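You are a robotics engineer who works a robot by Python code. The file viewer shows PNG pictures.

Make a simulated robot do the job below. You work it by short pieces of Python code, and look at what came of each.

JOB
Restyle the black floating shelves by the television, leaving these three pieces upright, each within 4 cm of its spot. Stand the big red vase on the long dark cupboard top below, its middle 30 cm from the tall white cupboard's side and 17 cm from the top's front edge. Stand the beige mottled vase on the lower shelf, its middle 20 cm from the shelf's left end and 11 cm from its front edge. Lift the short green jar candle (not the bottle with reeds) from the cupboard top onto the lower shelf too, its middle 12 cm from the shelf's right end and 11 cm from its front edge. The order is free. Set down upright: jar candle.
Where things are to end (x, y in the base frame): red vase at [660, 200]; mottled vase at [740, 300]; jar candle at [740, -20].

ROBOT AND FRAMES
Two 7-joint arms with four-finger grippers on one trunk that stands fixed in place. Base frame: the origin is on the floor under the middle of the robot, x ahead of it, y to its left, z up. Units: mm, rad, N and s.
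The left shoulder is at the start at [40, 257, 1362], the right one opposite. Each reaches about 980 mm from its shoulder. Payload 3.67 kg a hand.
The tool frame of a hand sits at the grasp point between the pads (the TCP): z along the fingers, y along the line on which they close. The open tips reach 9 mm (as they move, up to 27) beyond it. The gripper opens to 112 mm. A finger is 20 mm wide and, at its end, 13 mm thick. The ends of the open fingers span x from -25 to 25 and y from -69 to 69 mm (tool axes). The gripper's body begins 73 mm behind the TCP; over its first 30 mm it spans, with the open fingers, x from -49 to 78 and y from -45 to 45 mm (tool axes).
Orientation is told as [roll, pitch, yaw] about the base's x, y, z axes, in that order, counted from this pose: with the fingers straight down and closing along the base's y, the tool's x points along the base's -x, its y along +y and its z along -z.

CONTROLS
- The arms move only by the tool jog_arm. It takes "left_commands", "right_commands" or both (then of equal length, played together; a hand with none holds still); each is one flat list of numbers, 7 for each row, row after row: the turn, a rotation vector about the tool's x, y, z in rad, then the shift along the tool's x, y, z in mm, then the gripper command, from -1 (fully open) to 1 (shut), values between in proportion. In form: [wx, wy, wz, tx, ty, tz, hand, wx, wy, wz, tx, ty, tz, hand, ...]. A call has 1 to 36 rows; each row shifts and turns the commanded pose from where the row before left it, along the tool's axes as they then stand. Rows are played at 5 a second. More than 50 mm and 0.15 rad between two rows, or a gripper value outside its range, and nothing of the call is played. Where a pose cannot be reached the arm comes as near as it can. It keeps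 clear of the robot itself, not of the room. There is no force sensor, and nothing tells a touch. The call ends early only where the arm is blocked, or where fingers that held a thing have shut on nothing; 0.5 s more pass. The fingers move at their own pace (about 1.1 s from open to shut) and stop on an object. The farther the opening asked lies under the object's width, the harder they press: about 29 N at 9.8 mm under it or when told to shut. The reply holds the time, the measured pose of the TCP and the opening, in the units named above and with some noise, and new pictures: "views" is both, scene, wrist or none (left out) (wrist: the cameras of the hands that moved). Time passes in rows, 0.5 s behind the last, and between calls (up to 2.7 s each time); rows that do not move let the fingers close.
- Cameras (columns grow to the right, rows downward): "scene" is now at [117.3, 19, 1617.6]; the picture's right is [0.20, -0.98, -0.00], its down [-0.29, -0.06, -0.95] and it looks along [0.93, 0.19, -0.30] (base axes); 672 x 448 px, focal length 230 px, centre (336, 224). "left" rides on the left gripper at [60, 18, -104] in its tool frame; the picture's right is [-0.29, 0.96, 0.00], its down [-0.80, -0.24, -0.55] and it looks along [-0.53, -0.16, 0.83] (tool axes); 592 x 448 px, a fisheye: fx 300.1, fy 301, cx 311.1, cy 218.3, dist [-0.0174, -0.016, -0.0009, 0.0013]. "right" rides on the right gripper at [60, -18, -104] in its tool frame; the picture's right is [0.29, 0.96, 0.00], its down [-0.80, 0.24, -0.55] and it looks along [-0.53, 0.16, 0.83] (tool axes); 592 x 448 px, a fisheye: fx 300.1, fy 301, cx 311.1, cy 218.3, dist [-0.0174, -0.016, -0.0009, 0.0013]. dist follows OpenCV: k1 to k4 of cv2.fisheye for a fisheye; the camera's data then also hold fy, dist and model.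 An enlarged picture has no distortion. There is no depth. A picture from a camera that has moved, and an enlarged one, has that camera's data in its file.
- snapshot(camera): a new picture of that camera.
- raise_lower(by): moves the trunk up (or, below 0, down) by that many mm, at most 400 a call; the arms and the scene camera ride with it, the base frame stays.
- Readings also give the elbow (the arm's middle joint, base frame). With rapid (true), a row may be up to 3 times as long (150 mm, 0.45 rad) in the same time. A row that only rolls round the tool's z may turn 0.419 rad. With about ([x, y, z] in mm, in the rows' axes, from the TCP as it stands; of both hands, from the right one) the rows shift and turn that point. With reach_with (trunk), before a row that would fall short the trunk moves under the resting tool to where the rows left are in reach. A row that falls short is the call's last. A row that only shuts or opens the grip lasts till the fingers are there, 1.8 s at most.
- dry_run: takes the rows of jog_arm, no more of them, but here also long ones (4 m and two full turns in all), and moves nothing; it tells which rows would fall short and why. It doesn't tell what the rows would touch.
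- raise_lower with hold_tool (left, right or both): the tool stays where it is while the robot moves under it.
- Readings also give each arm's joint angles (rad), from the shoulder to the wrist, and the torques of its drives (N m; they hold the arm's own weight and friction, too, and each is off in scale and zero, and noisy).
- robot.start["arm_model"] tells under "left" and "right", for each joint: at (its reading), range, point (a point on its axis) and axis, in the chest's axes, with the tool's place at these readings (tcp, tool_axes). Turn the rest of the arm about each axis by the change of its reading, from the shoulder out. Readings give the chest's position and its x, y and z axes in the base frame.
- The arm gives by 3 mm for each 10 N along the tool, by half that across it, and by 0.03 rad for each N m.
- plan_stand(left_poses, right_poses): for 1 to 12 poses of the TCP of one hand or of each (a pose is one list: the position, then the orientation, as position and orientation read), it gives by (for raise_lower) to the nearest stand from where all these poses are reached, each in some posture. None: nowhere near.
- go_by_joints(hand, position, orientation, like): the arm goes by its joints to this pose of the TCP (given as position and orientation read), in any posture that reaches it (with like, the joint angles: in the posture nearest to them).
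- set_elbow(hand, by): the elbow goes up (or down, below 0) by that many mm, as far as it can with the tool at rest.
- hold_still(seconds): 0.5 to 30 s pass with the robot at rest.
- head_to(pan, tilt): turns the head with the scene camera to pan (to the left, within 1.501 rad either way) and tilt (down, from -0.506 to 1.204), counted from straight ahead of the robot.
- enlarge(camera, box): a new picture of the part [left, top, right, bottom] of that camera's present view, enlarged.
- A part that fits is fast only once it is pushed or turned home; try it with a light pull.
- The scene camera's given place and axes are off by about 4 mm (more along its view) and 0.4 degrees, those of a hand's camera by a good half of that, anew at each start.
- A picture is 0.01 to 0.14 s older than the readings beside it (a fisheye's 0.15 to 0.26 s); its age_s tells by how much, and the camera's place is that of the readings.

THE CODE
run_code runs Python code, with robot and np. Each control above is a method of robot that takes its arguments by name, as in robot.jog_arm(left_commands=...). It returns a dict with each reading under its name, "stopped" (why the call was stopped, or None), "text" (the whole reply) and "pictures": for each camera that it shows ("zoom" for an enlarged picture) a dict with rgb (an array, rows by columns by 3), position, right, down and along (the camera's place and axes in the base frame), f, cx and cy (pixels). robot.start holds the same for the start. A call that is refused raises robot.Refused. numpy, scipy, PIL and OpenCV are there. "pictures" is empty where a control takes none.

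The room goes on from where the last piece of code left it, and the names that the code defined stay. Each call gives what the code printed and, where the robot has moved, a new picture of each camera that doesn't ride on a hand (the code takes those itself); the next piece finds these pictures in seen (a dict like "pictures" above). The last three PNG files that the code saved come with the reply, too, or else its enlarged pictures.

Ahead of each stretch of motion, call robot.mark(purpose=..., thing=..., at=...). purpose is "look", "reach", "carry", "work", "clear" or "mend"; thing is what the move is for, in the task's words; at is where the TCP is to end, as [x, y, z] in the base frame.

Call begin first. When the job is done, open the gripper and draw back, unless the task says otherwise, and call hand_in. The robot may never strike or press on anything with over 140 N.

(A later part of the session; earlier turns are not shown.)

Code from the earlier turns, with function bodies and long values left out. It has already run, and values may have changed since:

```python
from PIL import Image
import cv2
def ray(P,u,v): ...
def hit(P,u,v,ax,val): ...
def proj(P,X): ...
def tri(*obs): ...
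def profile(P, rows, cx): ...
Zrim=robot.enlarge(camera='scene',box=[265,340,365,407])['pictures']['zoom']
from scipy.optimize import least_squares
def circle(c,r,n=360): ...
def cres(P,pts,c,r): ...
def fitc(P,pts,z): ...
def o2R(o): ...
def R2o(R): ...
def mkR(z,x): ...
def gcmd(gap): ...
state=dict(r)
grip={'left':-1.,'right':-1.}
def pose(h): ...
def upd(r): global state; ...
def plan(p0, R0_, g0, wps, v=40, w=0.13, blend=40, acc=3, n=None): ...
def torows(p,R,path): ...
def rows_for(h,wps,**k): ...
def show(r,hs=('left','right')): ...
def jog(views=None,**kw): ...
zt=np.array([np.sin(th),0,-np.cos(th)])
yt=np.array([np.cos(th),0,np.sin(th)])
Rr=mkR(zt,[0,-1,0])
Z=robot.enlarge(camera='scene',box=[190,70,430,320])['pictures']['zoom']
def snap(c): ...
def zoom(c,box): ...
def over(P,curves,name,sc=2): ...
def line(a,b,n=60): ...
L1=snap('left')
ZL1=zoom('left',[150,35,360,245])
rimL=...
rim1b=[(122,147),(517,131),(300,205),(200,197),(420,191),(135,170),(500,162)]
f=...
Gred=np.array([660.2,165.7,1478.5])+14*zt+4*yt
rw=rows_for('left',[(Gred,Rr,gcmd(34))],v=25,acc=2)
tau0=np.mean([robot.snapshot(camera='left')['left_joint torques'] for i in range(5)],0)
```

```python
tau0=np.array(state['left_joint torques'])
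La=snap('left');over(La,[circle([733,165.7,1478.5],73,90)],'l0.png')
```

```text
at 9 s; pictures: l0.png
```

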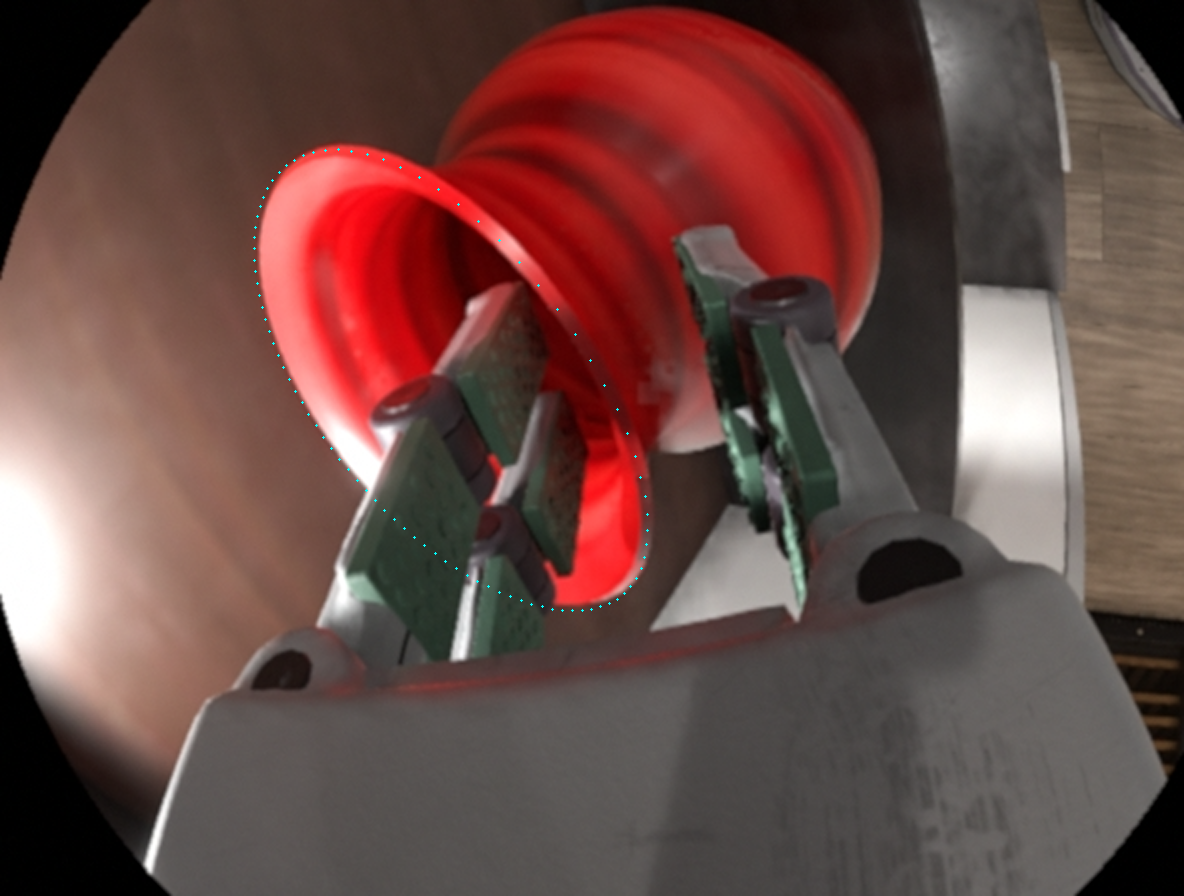

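```python
r=jog(left=[0]*6+[1.0])
Lb=snap('left');over(Lb,[circle([733,165.7,1478.5],73,90)],'l.png')
Z=zoom('scene',[190,70,430,320]);over(Z,[circle([733,165.7,1478.5],73,60),circle([734,167,1173],47,60)],'z.png')
```

```text
t 9.8 stopped None chest [6.1, -1.4, 1360.8] [-482.0, 32.0]
left [670.8, 165.5, 1469.1] [-0.568, -0.001, 1.569] gap 11.9 
  q [-0.712, 2.545, 1.119, 1.51, -1.309, 1.306, -0.749] tau [23.79, 3.11, 10.44, -6.2, -0.52, -0.29, 0.07] elbow [253.9, 429.8, 1583.9]
at 10 s; pictures: scene, l.png, z.png
```

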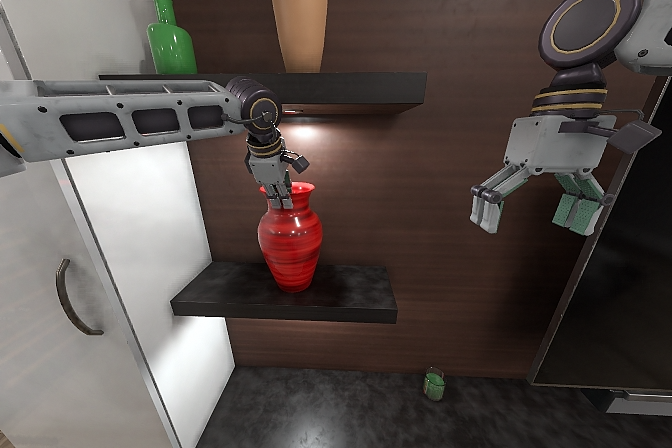

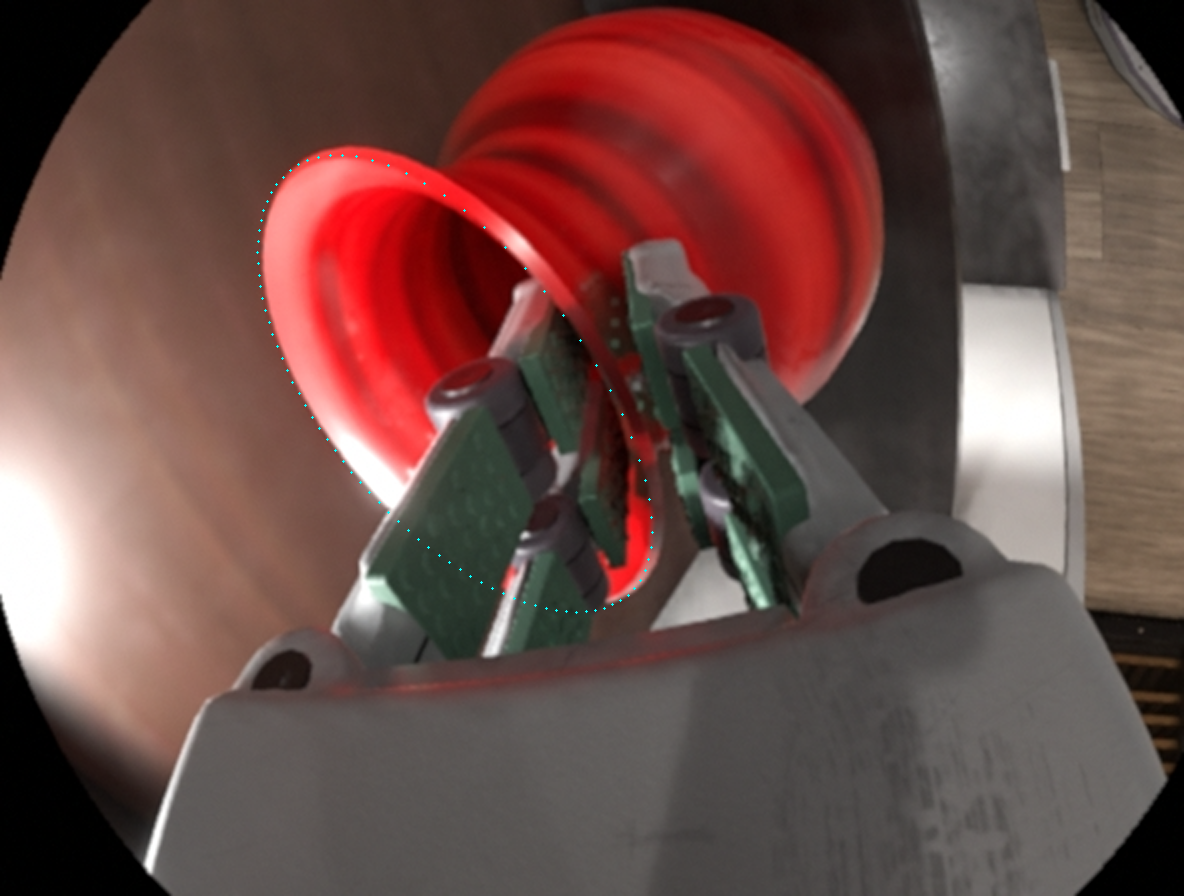

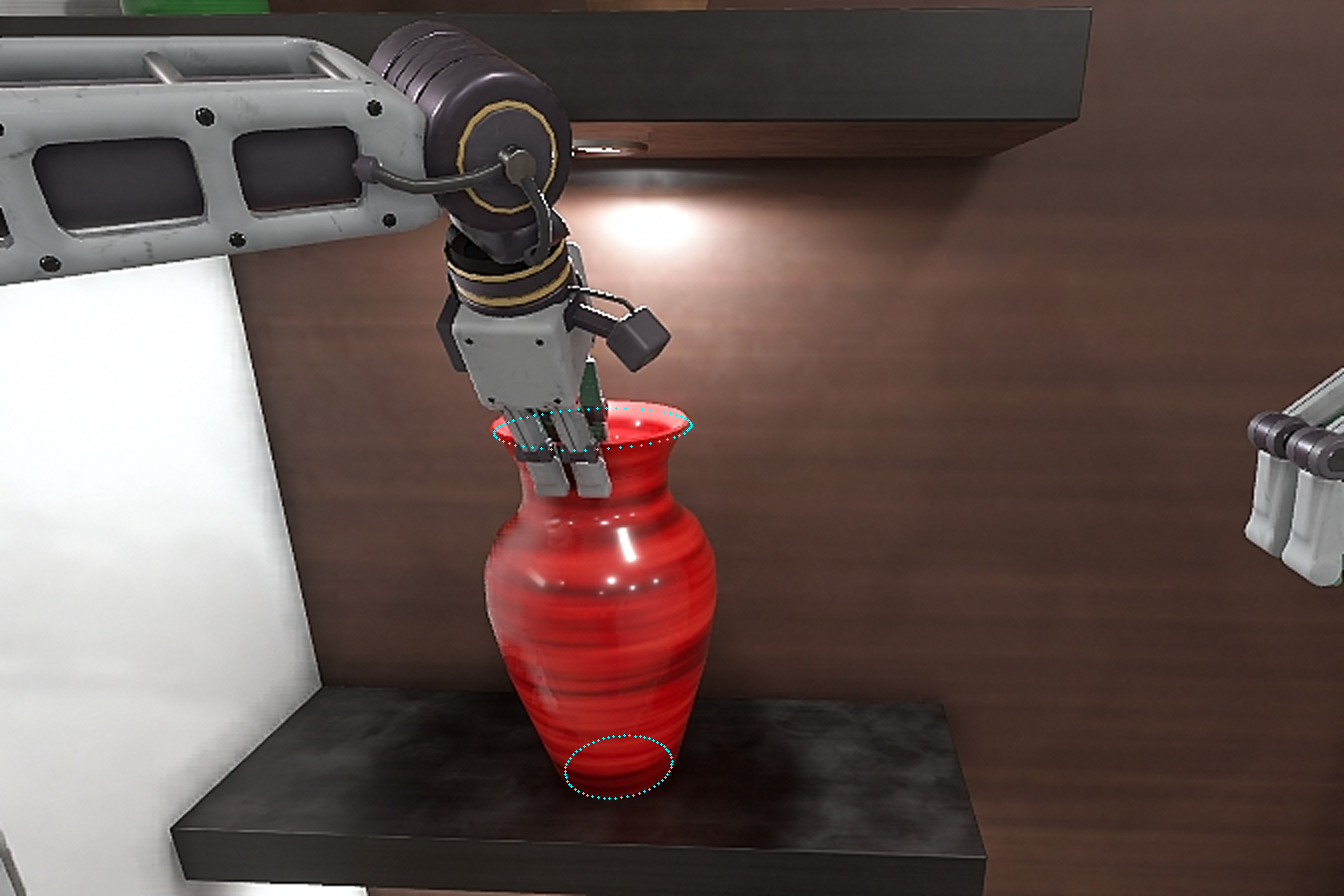

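```python
robot.mark(purpose='carry',thing='big red vase',at=[598,200,924])
p,R=pose('left')
r=jog(left=rows_for('left',[(p+[-8,0,26],None,None)],v=9,acc=2))
Lc=snap('left');over(Lc,[],'l.png')
p2,_=pose('left');d=p2-p
Z=zoom('scene',[190,70,430,320]);over(Z,[circle(np.array([733,165.7,1478.5])+d,73,60),circle(np.array([734,167,1173])+d,47,60)],'z.png')
```

```text
t 11.5 stopped None chest [5.8, -1.1, 1360.8] [-482.0, 32.0]
left [664.8, 165.4, 1494.2] [-0.567, 0.002, 1.57] gap 17.6 
  q [-0.682, 2.557, 1.129, 1.477, -1.274, 1.342, -0.771] tau [23.52, 2.22, 10.31, -7.06, -0.87, -0.76, 0.0] elbow [246.2, 425.1, 1590.8]
at 12 s; pictures: scene, l.png, z.png
```

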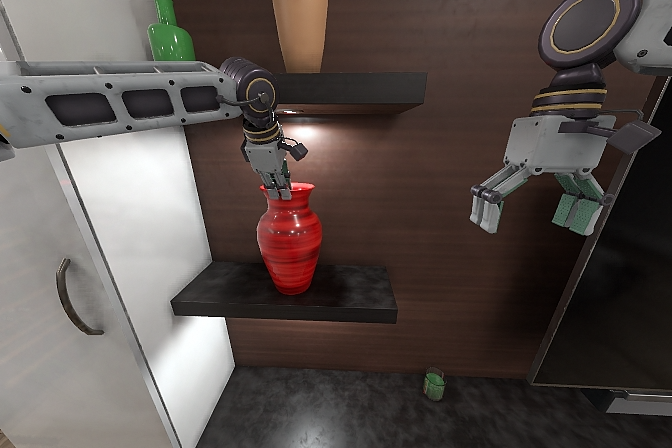

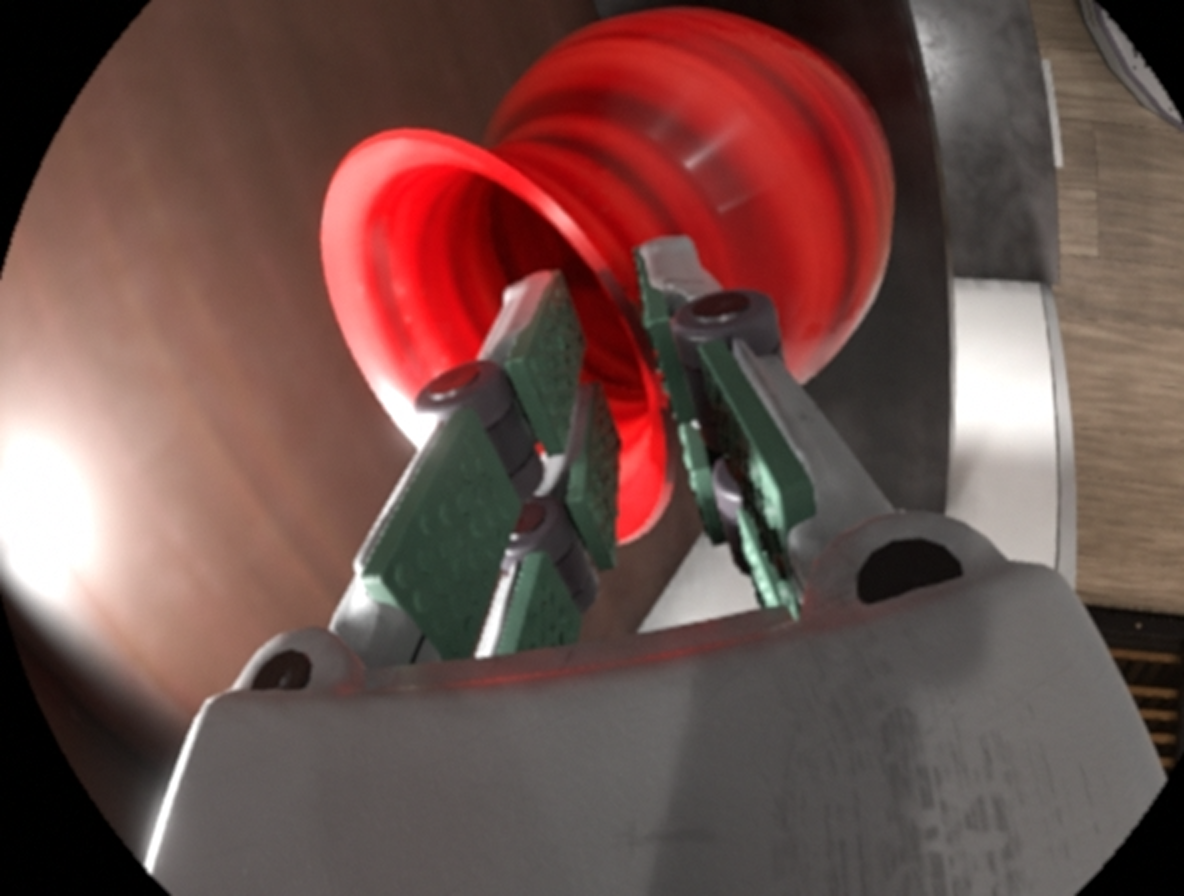

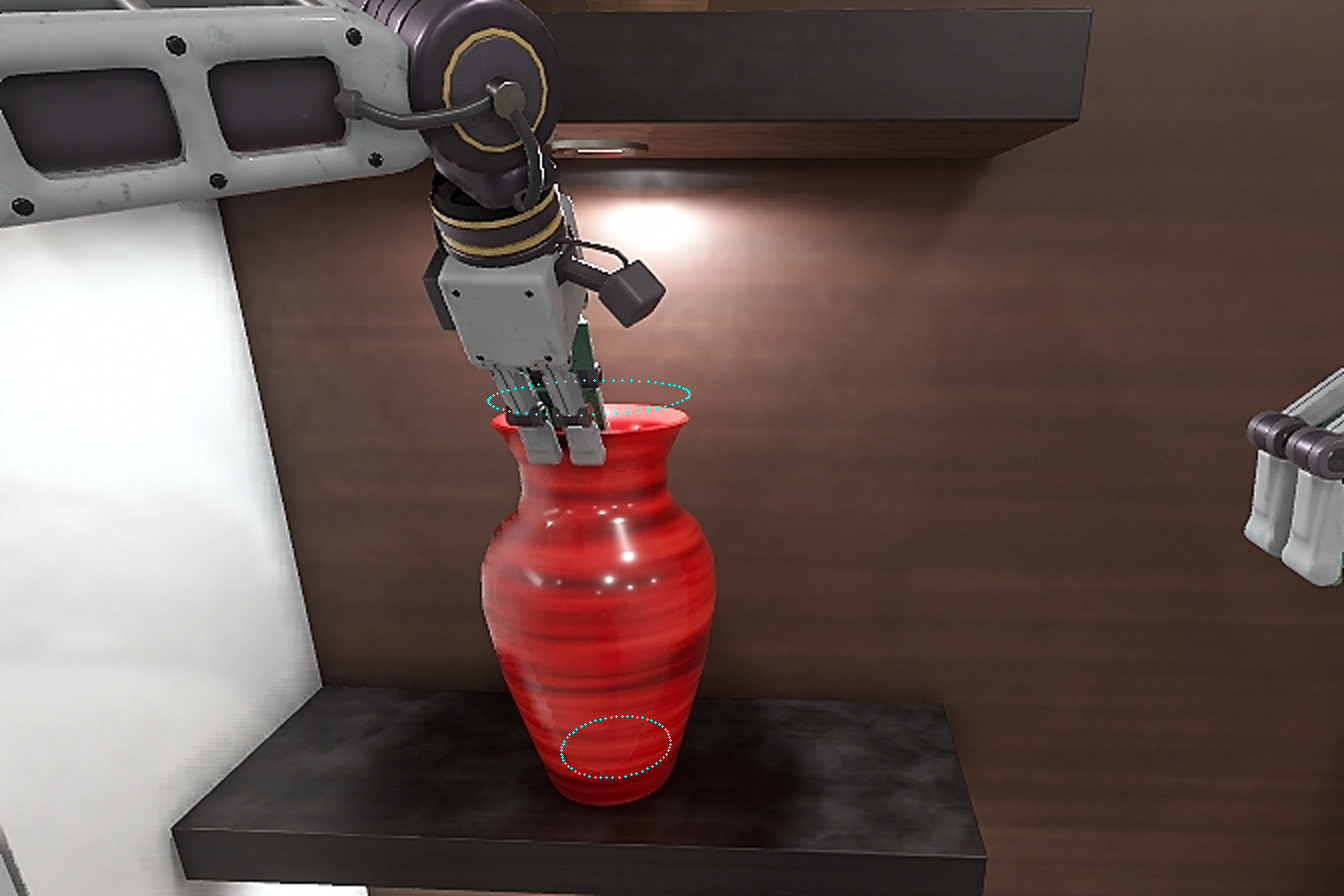

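```python
print(r['text'])
ZLc=zoom('left',[150,50,410,310]);over(ZLc,[],'l.png')
ZS=zoom('scene',[250,250,335,307]);over(ZS,[circle([734,167,1173],47,60)],'z.png')
ZS2=zoom('scene',[245,165,330,222]);over(ZS2,[circle([733,165.7,1478.5],73,60)],'z2.png')
```

```text
t: 11.5
left_position: [664.8, 165.4, 1494.2]
left_orientation: [-0.567, 0.002, 1.57]
left_finger_gap: 17.6
left_joint angles: [-0.682, 2.557, 1.129, 1.477, -1.274, 1.342, -0.771]
left_joint torques: [23.52, 2.22, 10.31, -7.06, -0.87, -0.76, 0.0]
left_elbow: [246.2, 425.1, 1590.8]
right_position: [451.5, -258.4, 1493.1]
right_orientation: [-0.001, 0.0, -0.001]
right_finger_gap: 112.1
right_joint angles: [-0.307, 2.344, 0.871, 1.724, 2.382, -1.794, 0.712]
right_joint torques: [15.26, 7.39, 8.99, -8.25, -0.05, -0.13, 0.08]
right_elbow: [138.2, -488.8, 1606.7]
left joints allow a turn about the tool's z of: [2.269, -3.665]
trunk travel left (down, up): [-482.0, 32.0]
chest position: [5.8, -1.1, 1360.8]
chest axes: [[1.0, 0.0, -0.0042], [0.0, 1.0, 0.0004], [0.0042, -0.0004, 1.0]]
head pan, tilt: [0.052, 0.36]
at 12 s; pictures: l.png, z.png, z2.png
```

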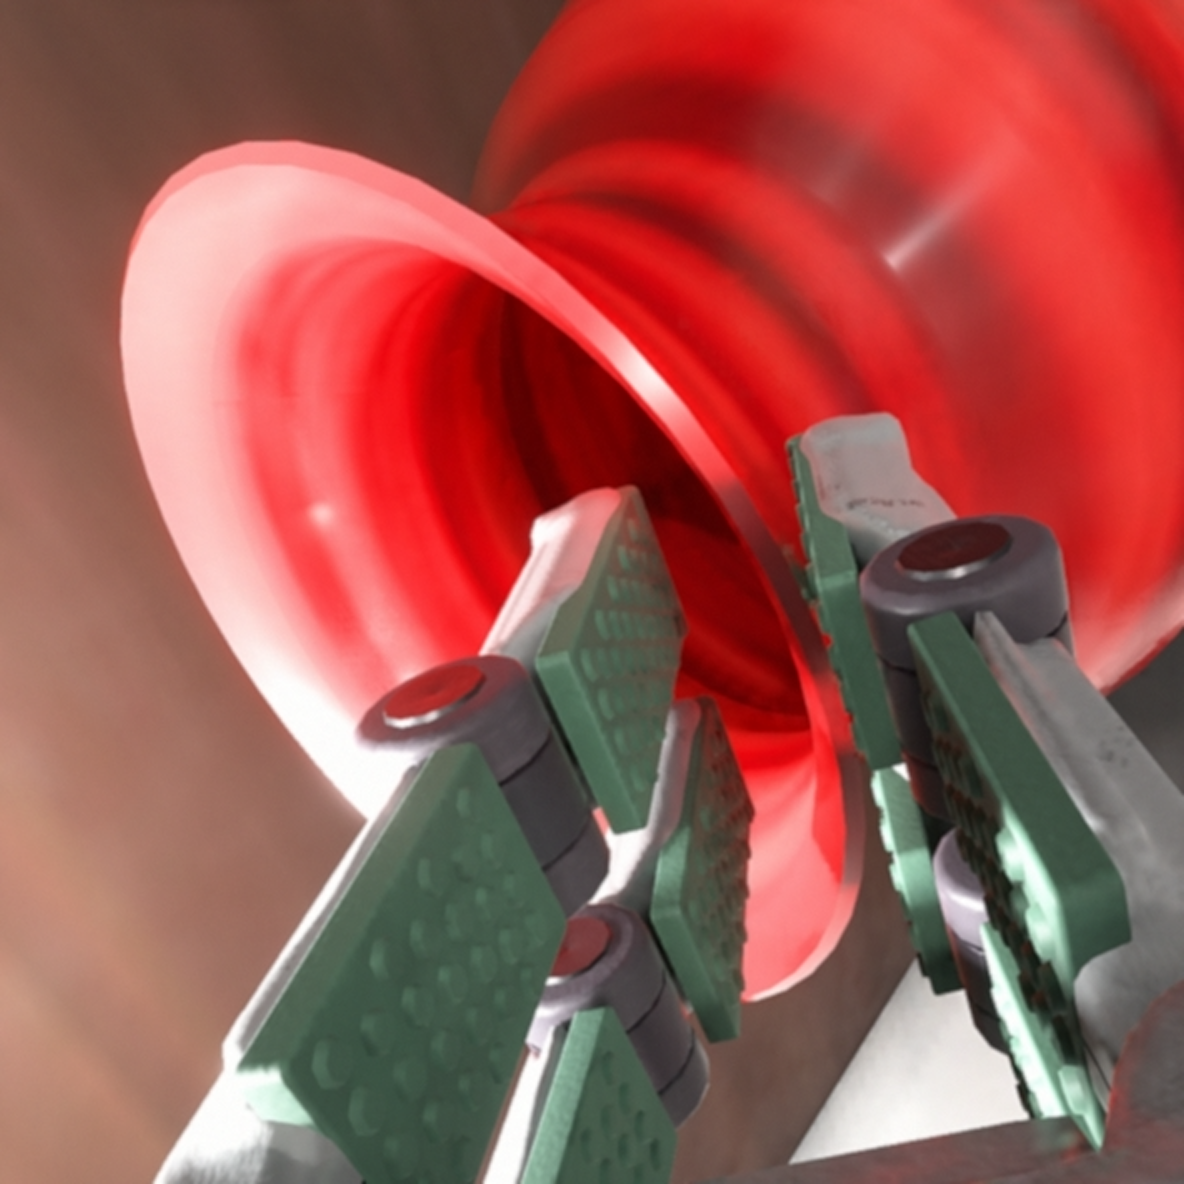

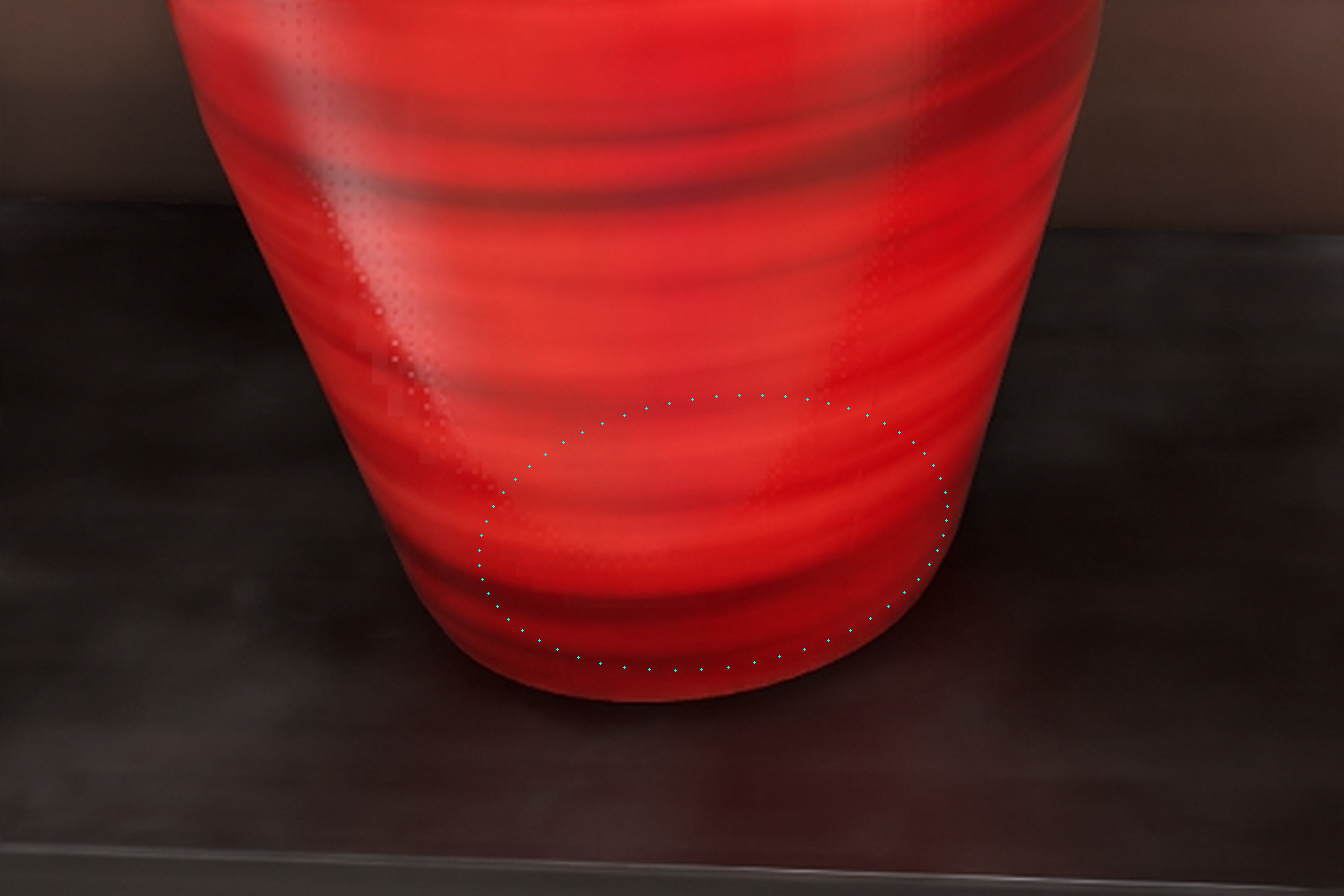

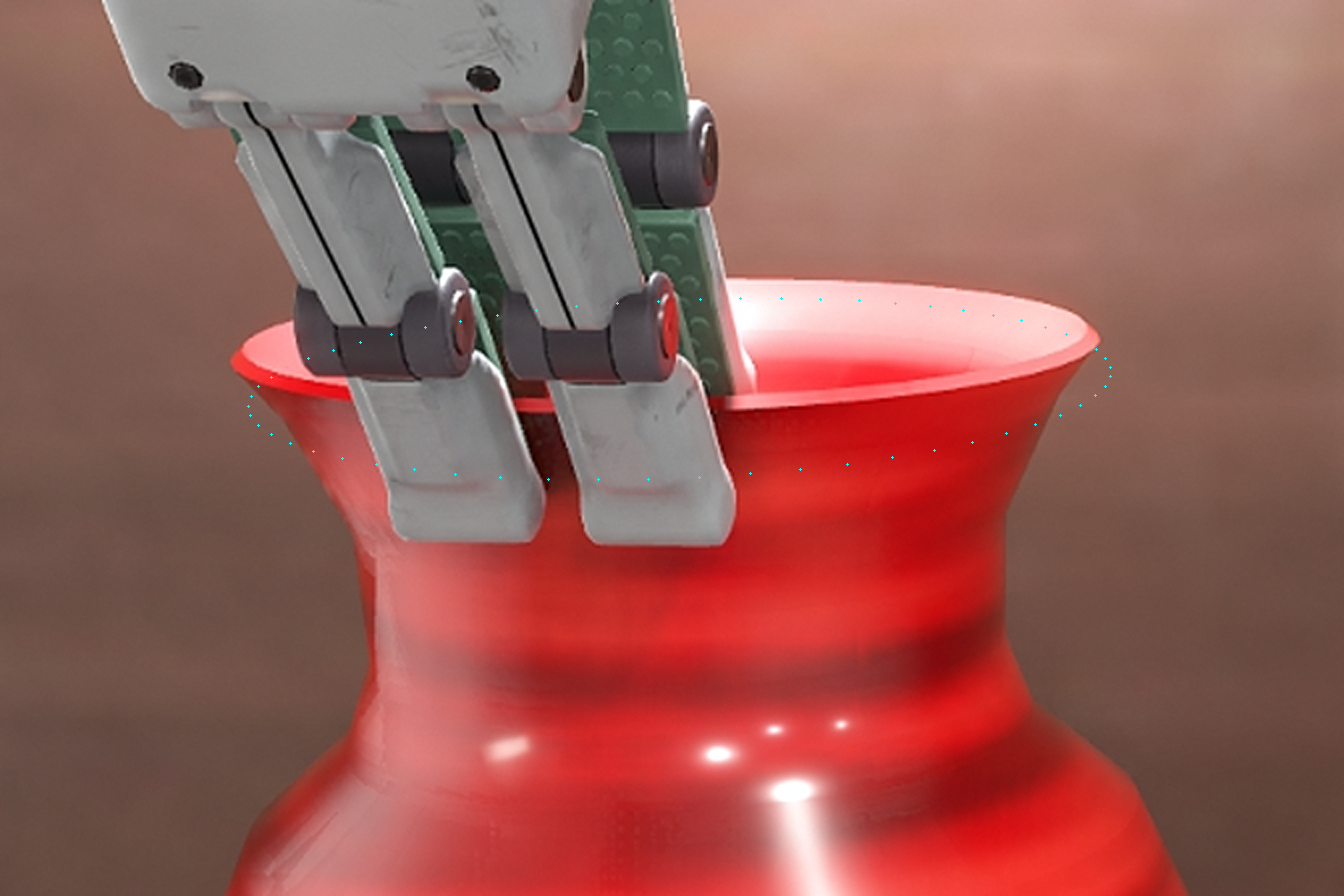

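```python
def circ3(c,ax,r,n=720):
    ax=np.array(ax,float);ax/=np.linalg.norm(ax);a=np.cross([0,1,0],ax);a/=np.linalg.norm(a);b=np.cross(ax,a)
    t=np.linspace(0,2*np.pi,n)[:,None];return np.array(c)+r*(np.cos(t)*a+np.sin(t)*b)
def dres(P,pts,C):
    q=proj(P,C);A=q[:-1];B=q[1:]-A;out=[]
    for p in np.array(pts,float):
        t=np.clip(((p-A)*B).sum(1)/(B*B).sum(1),0,1);out.append(np.min(np.linalg.norm(A+t[:,None]*B-p,axis=1)))
    return np.array(out)
rl=np.array([(121,330),(135,232),(185,165),(275,140),(370,163),(480,212),(580,285),(680,388),(770,530),(830,665),(864,790),(855,900),(810,972),(755,999),(360,815),(250,670),(160,490)])/2
rs=np.array([(231,365),(262,386),(330,402),(535,413),(760,408),(900,396),(1020,378),(1101,340)])/2
bs=np.array([(470,661),(540,690),(640,703),(740,692),(830,662),(890,628)])/2
def f(p):
    ax=np.array([p[3],p[4],1]);ax/=np.linalg.norm(ax)
    return np.r_[dres(ZLc,rl,circ3(p[:3],ax,72.5)),.3*dres(ZS2,rs,circ3(p[:3],ax,72.5)),.3*dres(ZS,bs,circ3(p[:3]-305.5*ax,ax,47))]
ft=least_squares(f,[728,166,1484,0.05,0],x_scale=[1,1,1,.01,.01]);print(ft.x,ft.fun)
ax=np.array([ft.x[3],ft.x[4],1]);ax/=np.linalg.norm(ax);print('base',ft.x[:3]-305.5*ax)
p,R=pose('left')
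C=(circ3(ft.x[:3],ax,72.5,72)-p)@R
print(C[(np.abs(C[:,0])<30)&(C[:,1]>-40)])
def hit_tool(P,u,v,ax,val):
    o,d=ray(P,u,v);o=R.T@(o-p);d=R.T@d;return o+d*(val-o[ax])/d[ax]
for n,u,v,x in [('in tip',636,490,25),('in root',570,655,25),('in tip5',686,632,5),('in root5',645,825,5),('in2 tip',715,700,-5),('in2 root',680,908,-5),('in2 tip-25',752,815,-25),('in2 root',740,1035,-25),('out tip',788,442,25),('out root',818,575,25),('out2 root',935,990,-25)]:
    print(n,hit_tool(ZLc,u/2,v/2,0,x))
```

```text
[ 730.364  167.656 1479.233    0.05    -0.004] [0.491 0.67  0.828 1.098 2.989 0.51  2.603 3.592 0.365 0.887 1.034 0.491
 2.176 3.486 0.411 1.65  2.685 3.006 2.089 5.236 6.174 6.248 6.037 5.307
 3.875 0.579 2.008 2.29  2.203 1.654 0.296]
base [ 715.225  168.998 1174.111]
[[-24.374   9.004   7.781]
 [-18.184  10.395   6.843]
 [-11.869  11.335   6.226]
 [ -5.48   11.816   5.935]
 [  0.934  11.835   5.972]
 [  7.322  11.391   6.336]
 [ 13.634  10.488   7.025]
 [ 19.822   9.134   8.033]
 [ 25.836   7.338   9.353]]
in tip [25.    -4.648 16.888]
in root [ 25.     -6.448 -23.574]
in tip5 [ 5.    -5.769 21.003]
in root5 [  5.     -7.507 -20.303]
in2 tip [-5.    -5.167 20.387]
in2 root [ -5.     -7.417 -21.036]
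in2 tip-25 [-25.     -6.238  22.123]
in2 root [-25.     -7.455 -19.67 ]
out tip [25.    13.211 17.583]
out root [ 25.     14.759 -21.529]
out2 root [-25.     14.378 -19.231]
at 12 s; pictures: none, as the robot has not moved
```

```python
print(grip)
r=upd(robot.hold_still(seconds=0.6));show(r,['left'])
ZLd=zoom('left',[150,50,410,310]);over(ZLd,[circ3(ft.x[:3],ax,72.5,90)],'l.png')
# the earlier picture right after closing, same crop
Image.fromarray(np.hstack([cv2.resize(np.ascontiguousarray(P['rgb'][100:330,200:420]),None,fx=3,fy=3,interpolation=cv2.INTER_CUBIC) for P in (Lb,Lc)])).save('cmp.png')
```

```text
{'left': 1.0, 'right': -1.0}
t 12.4 stopped None chest [5.9, -0.5, 1360.6] [-482.0, 32.0]
left [662.5, 166.8, 1493.9] [-0.561, -0.001, 1.571] gap 10.6 
  q [-0.682, 2.56, 1.127, 1.473, -1.271, 1.347, -0.773] tau [24.8, 2.51, 11.43, -7.84, -1.25, -1.22, 0.0] elbow [245.8, 426.8, 1591.6]
at 12 s; pictures: scene, l.png, cmp.png
```

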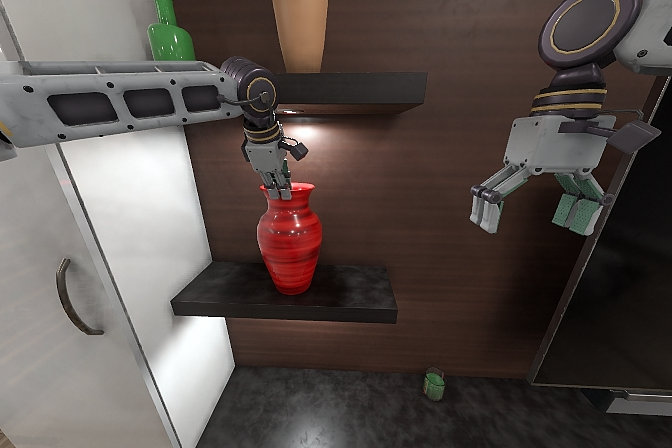

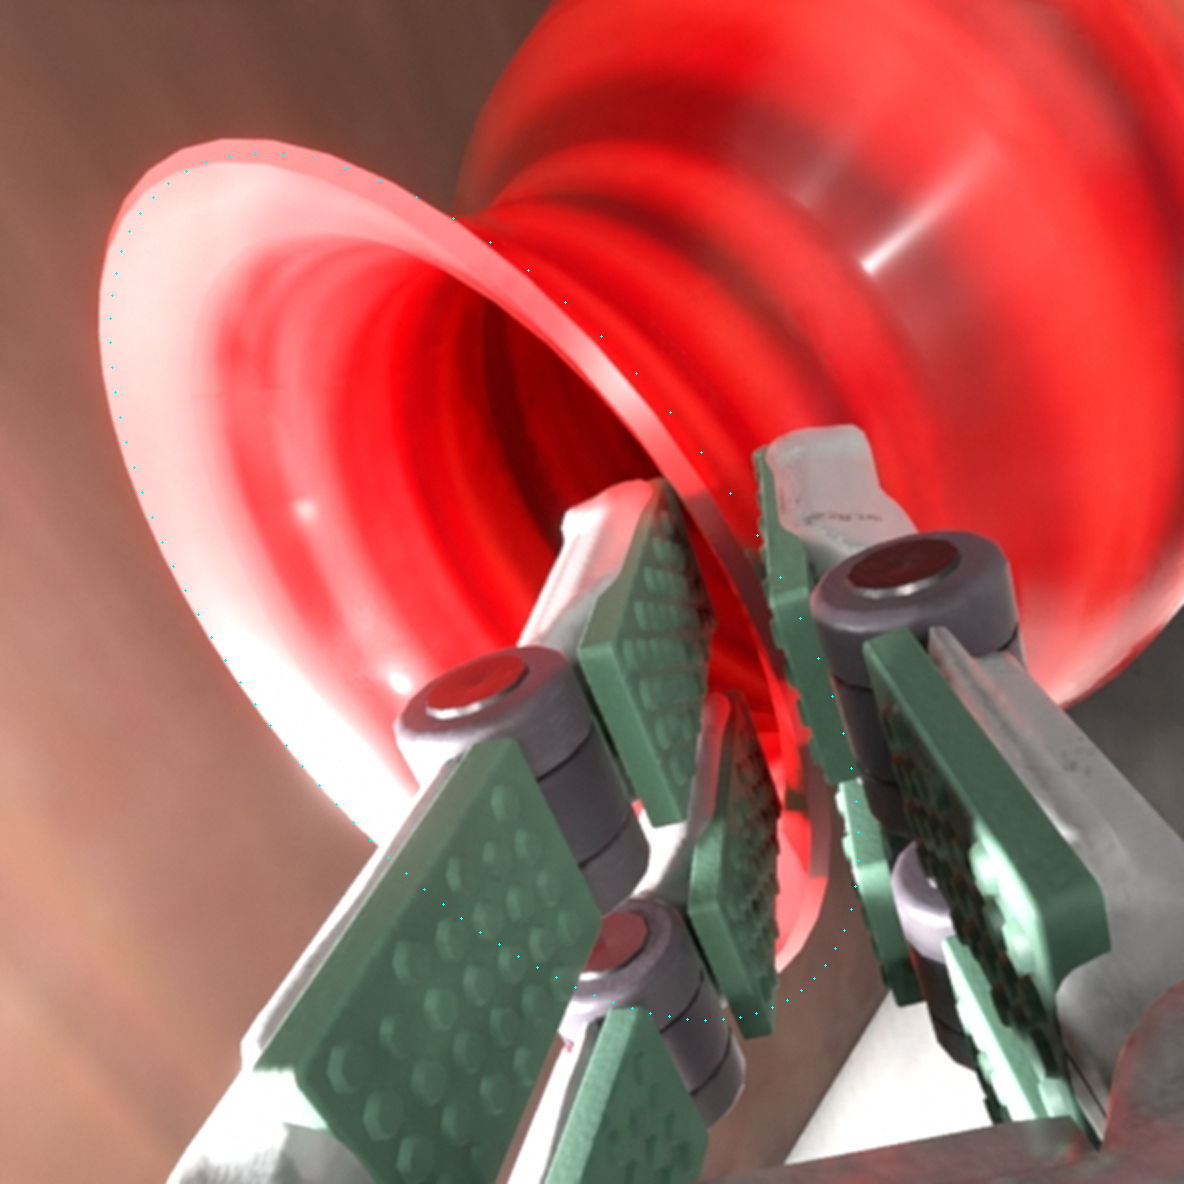

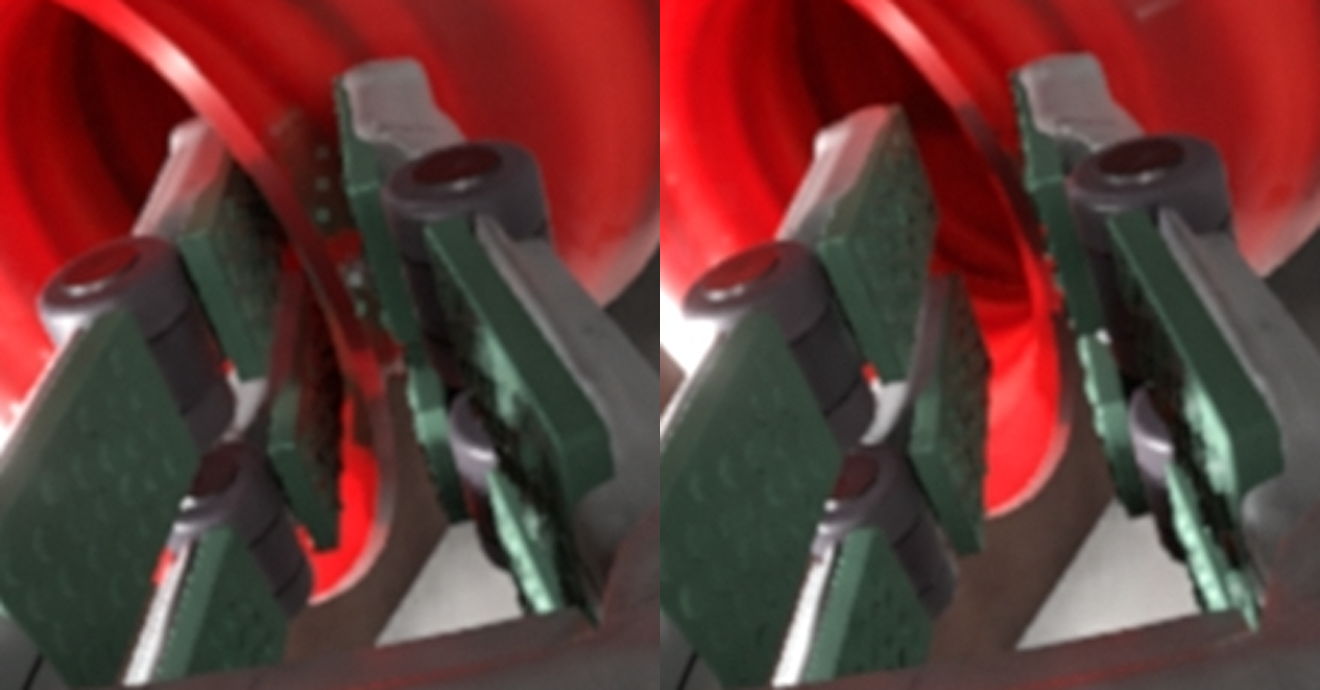

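```python
G2=Gred+[-17.5,3,0]
robot.mark(purpose='mend',thing='big red vase',at=[float(x) for x in G2])
p,R=pose('left')
mid=G2-20*zt
r=jog(left=rows_for('left',[((p+mid)/2,None,gcmd(16)),(mid,Rr,gcmd(28)),(G2,None,None)],v=8,acc=2,blend=5))
ZLe=zoom('left',[120,60,400,340]);over(ZLe,[circle([715.5,168.7,1478.5],72.5,90)],'l.png')
ZS=zoom('scene',[250,250,335,307]);over(ZS,[circle([716.5,170,1173],47,60)],'z.png')
```

```text
t 14.3 stopped None chest [6.1, -0.5, 1360.9] [-482.0, 32.0]
left [654.2, 167.1, 1470.0] [-0.585, 0.0, 1.57] gap 27.6 
  q [-0.681, 2.506, 1.112, 1.585, -1.323, 1.297, -0.712] tau [22.94, 2.84, 10.93, -7.12, -0.81, -0.7, -0.04] elbow [241.5, 441.8, 1585.8]
at 14 s; pictures: scene, l.png, z.png
```

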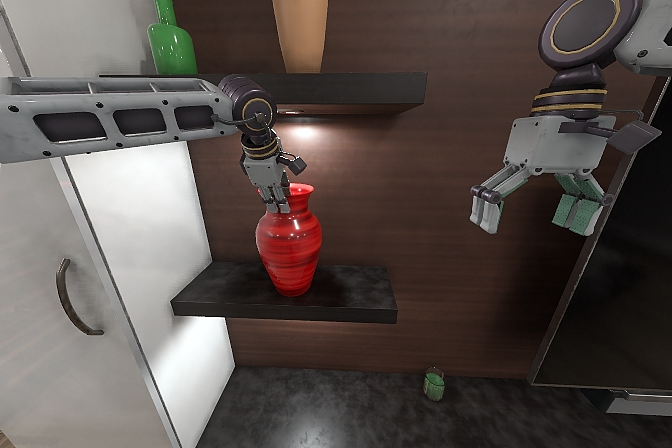

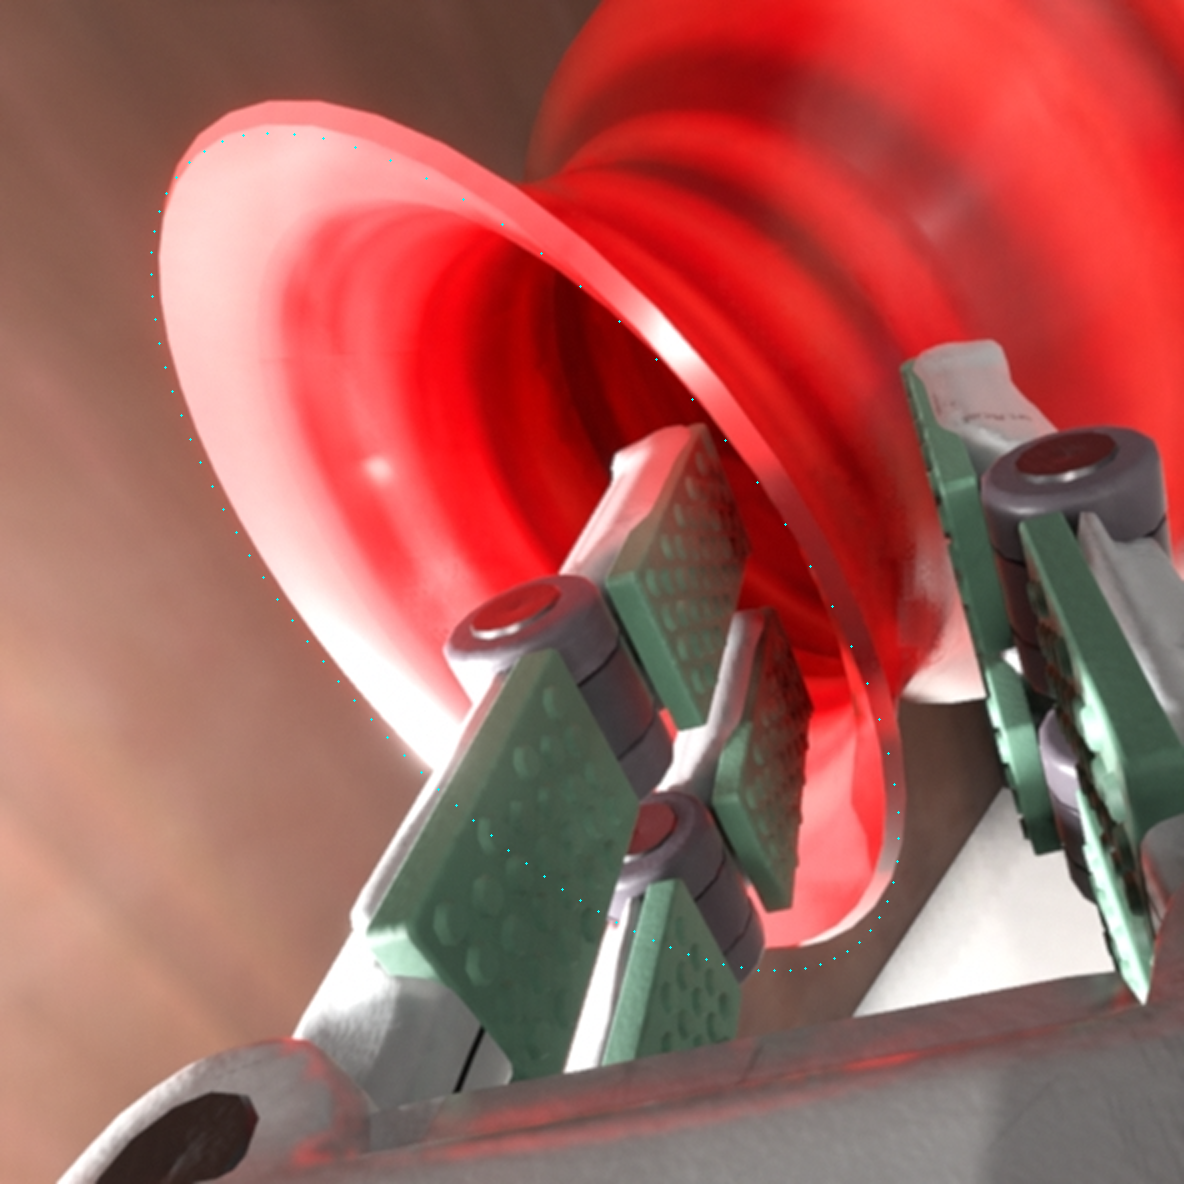

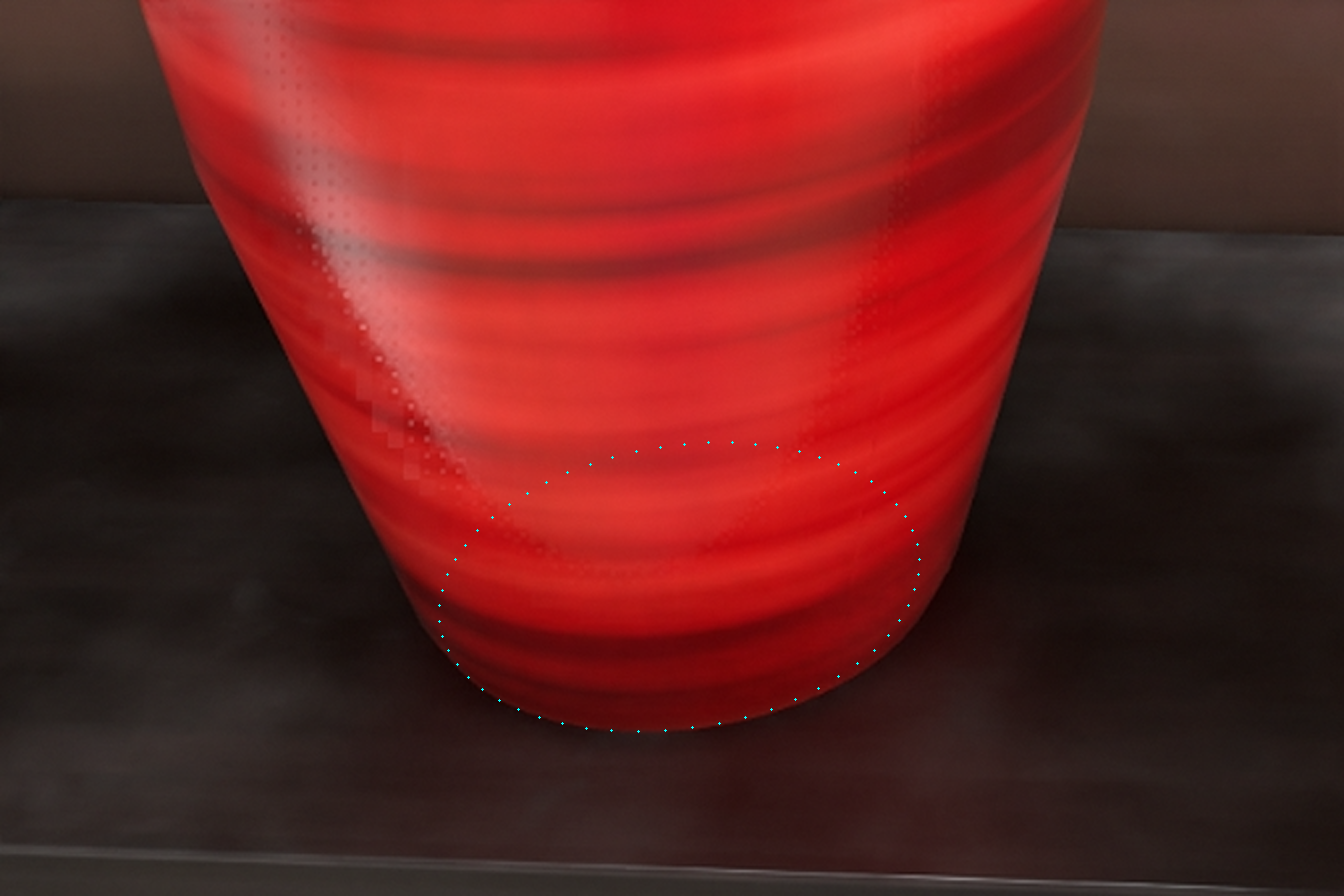

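```python
tau0=np.array(state['left_joint torques'])
r=jog(left=[0,0,0,0,0,5,gcmd(22)]+[0]*6+[1.0]+[0]*6+[1.0])
pg,Rg=pose('left');Lg=snap('left')
robot.mark(purpose='carry',thing='big red vase',at=[598,200,922])
r=jog(left=rows_for('left',[(pg+[-3,0,28],None,None)],v=8,acc=2))
Lc=snap('left')
Image.fromarray(np.hstack([cv2.resize(np.ascontiguousarray(P['rgb'][0:330,110:470]),None,fx=2,fy=2,interpolation=cv2.INTER_CUBIC) for P in (Lg,Lc)])).save('cmp.png')
p2,_=pose('left');d=p2-pg
Z=zoom('scene',[190,70,430,320]);over(Z,[circle(np.array([715.5,167,1478.5])+d,73,60),circle(np.array([716.5,170,1173])+d,47,60)],'z.png')
```

```text
t 15.2 stopped None chest [5.3, -0.7, 1361.0] [-482.0, 32.0]
left [656.8, 167.7, 1466.0] [-0.581, -0.001, 1.569] gap 13.4 
  q [-0.688, 2.512, 1.11, 1.576, -1.319, 1.297, -0.719] tau [20.92, 1.83, 9.76, -6.3, -0.74, -0.4, -0.01] elbow [242.7, 441.0, 1585.1]
t 17.6 stopped None chest [6.3, -0.3, 1359.2] [-482.0, 32.0]
left [654.4, 166.9, 1493.4] [-0.578, 0.004, 1.572] gap 13.4 
  q [-0.672, 2.527, 1.147, 1.527, -1.297, 1.349, -0.742] tau [31.44, 1.74, 15.73, -10.12, -2.39, -2.02, 0.0] elbow [240.3, 431.8, 1590.4]
at 18 s; pictures: scene, cmp.png, z.png
```

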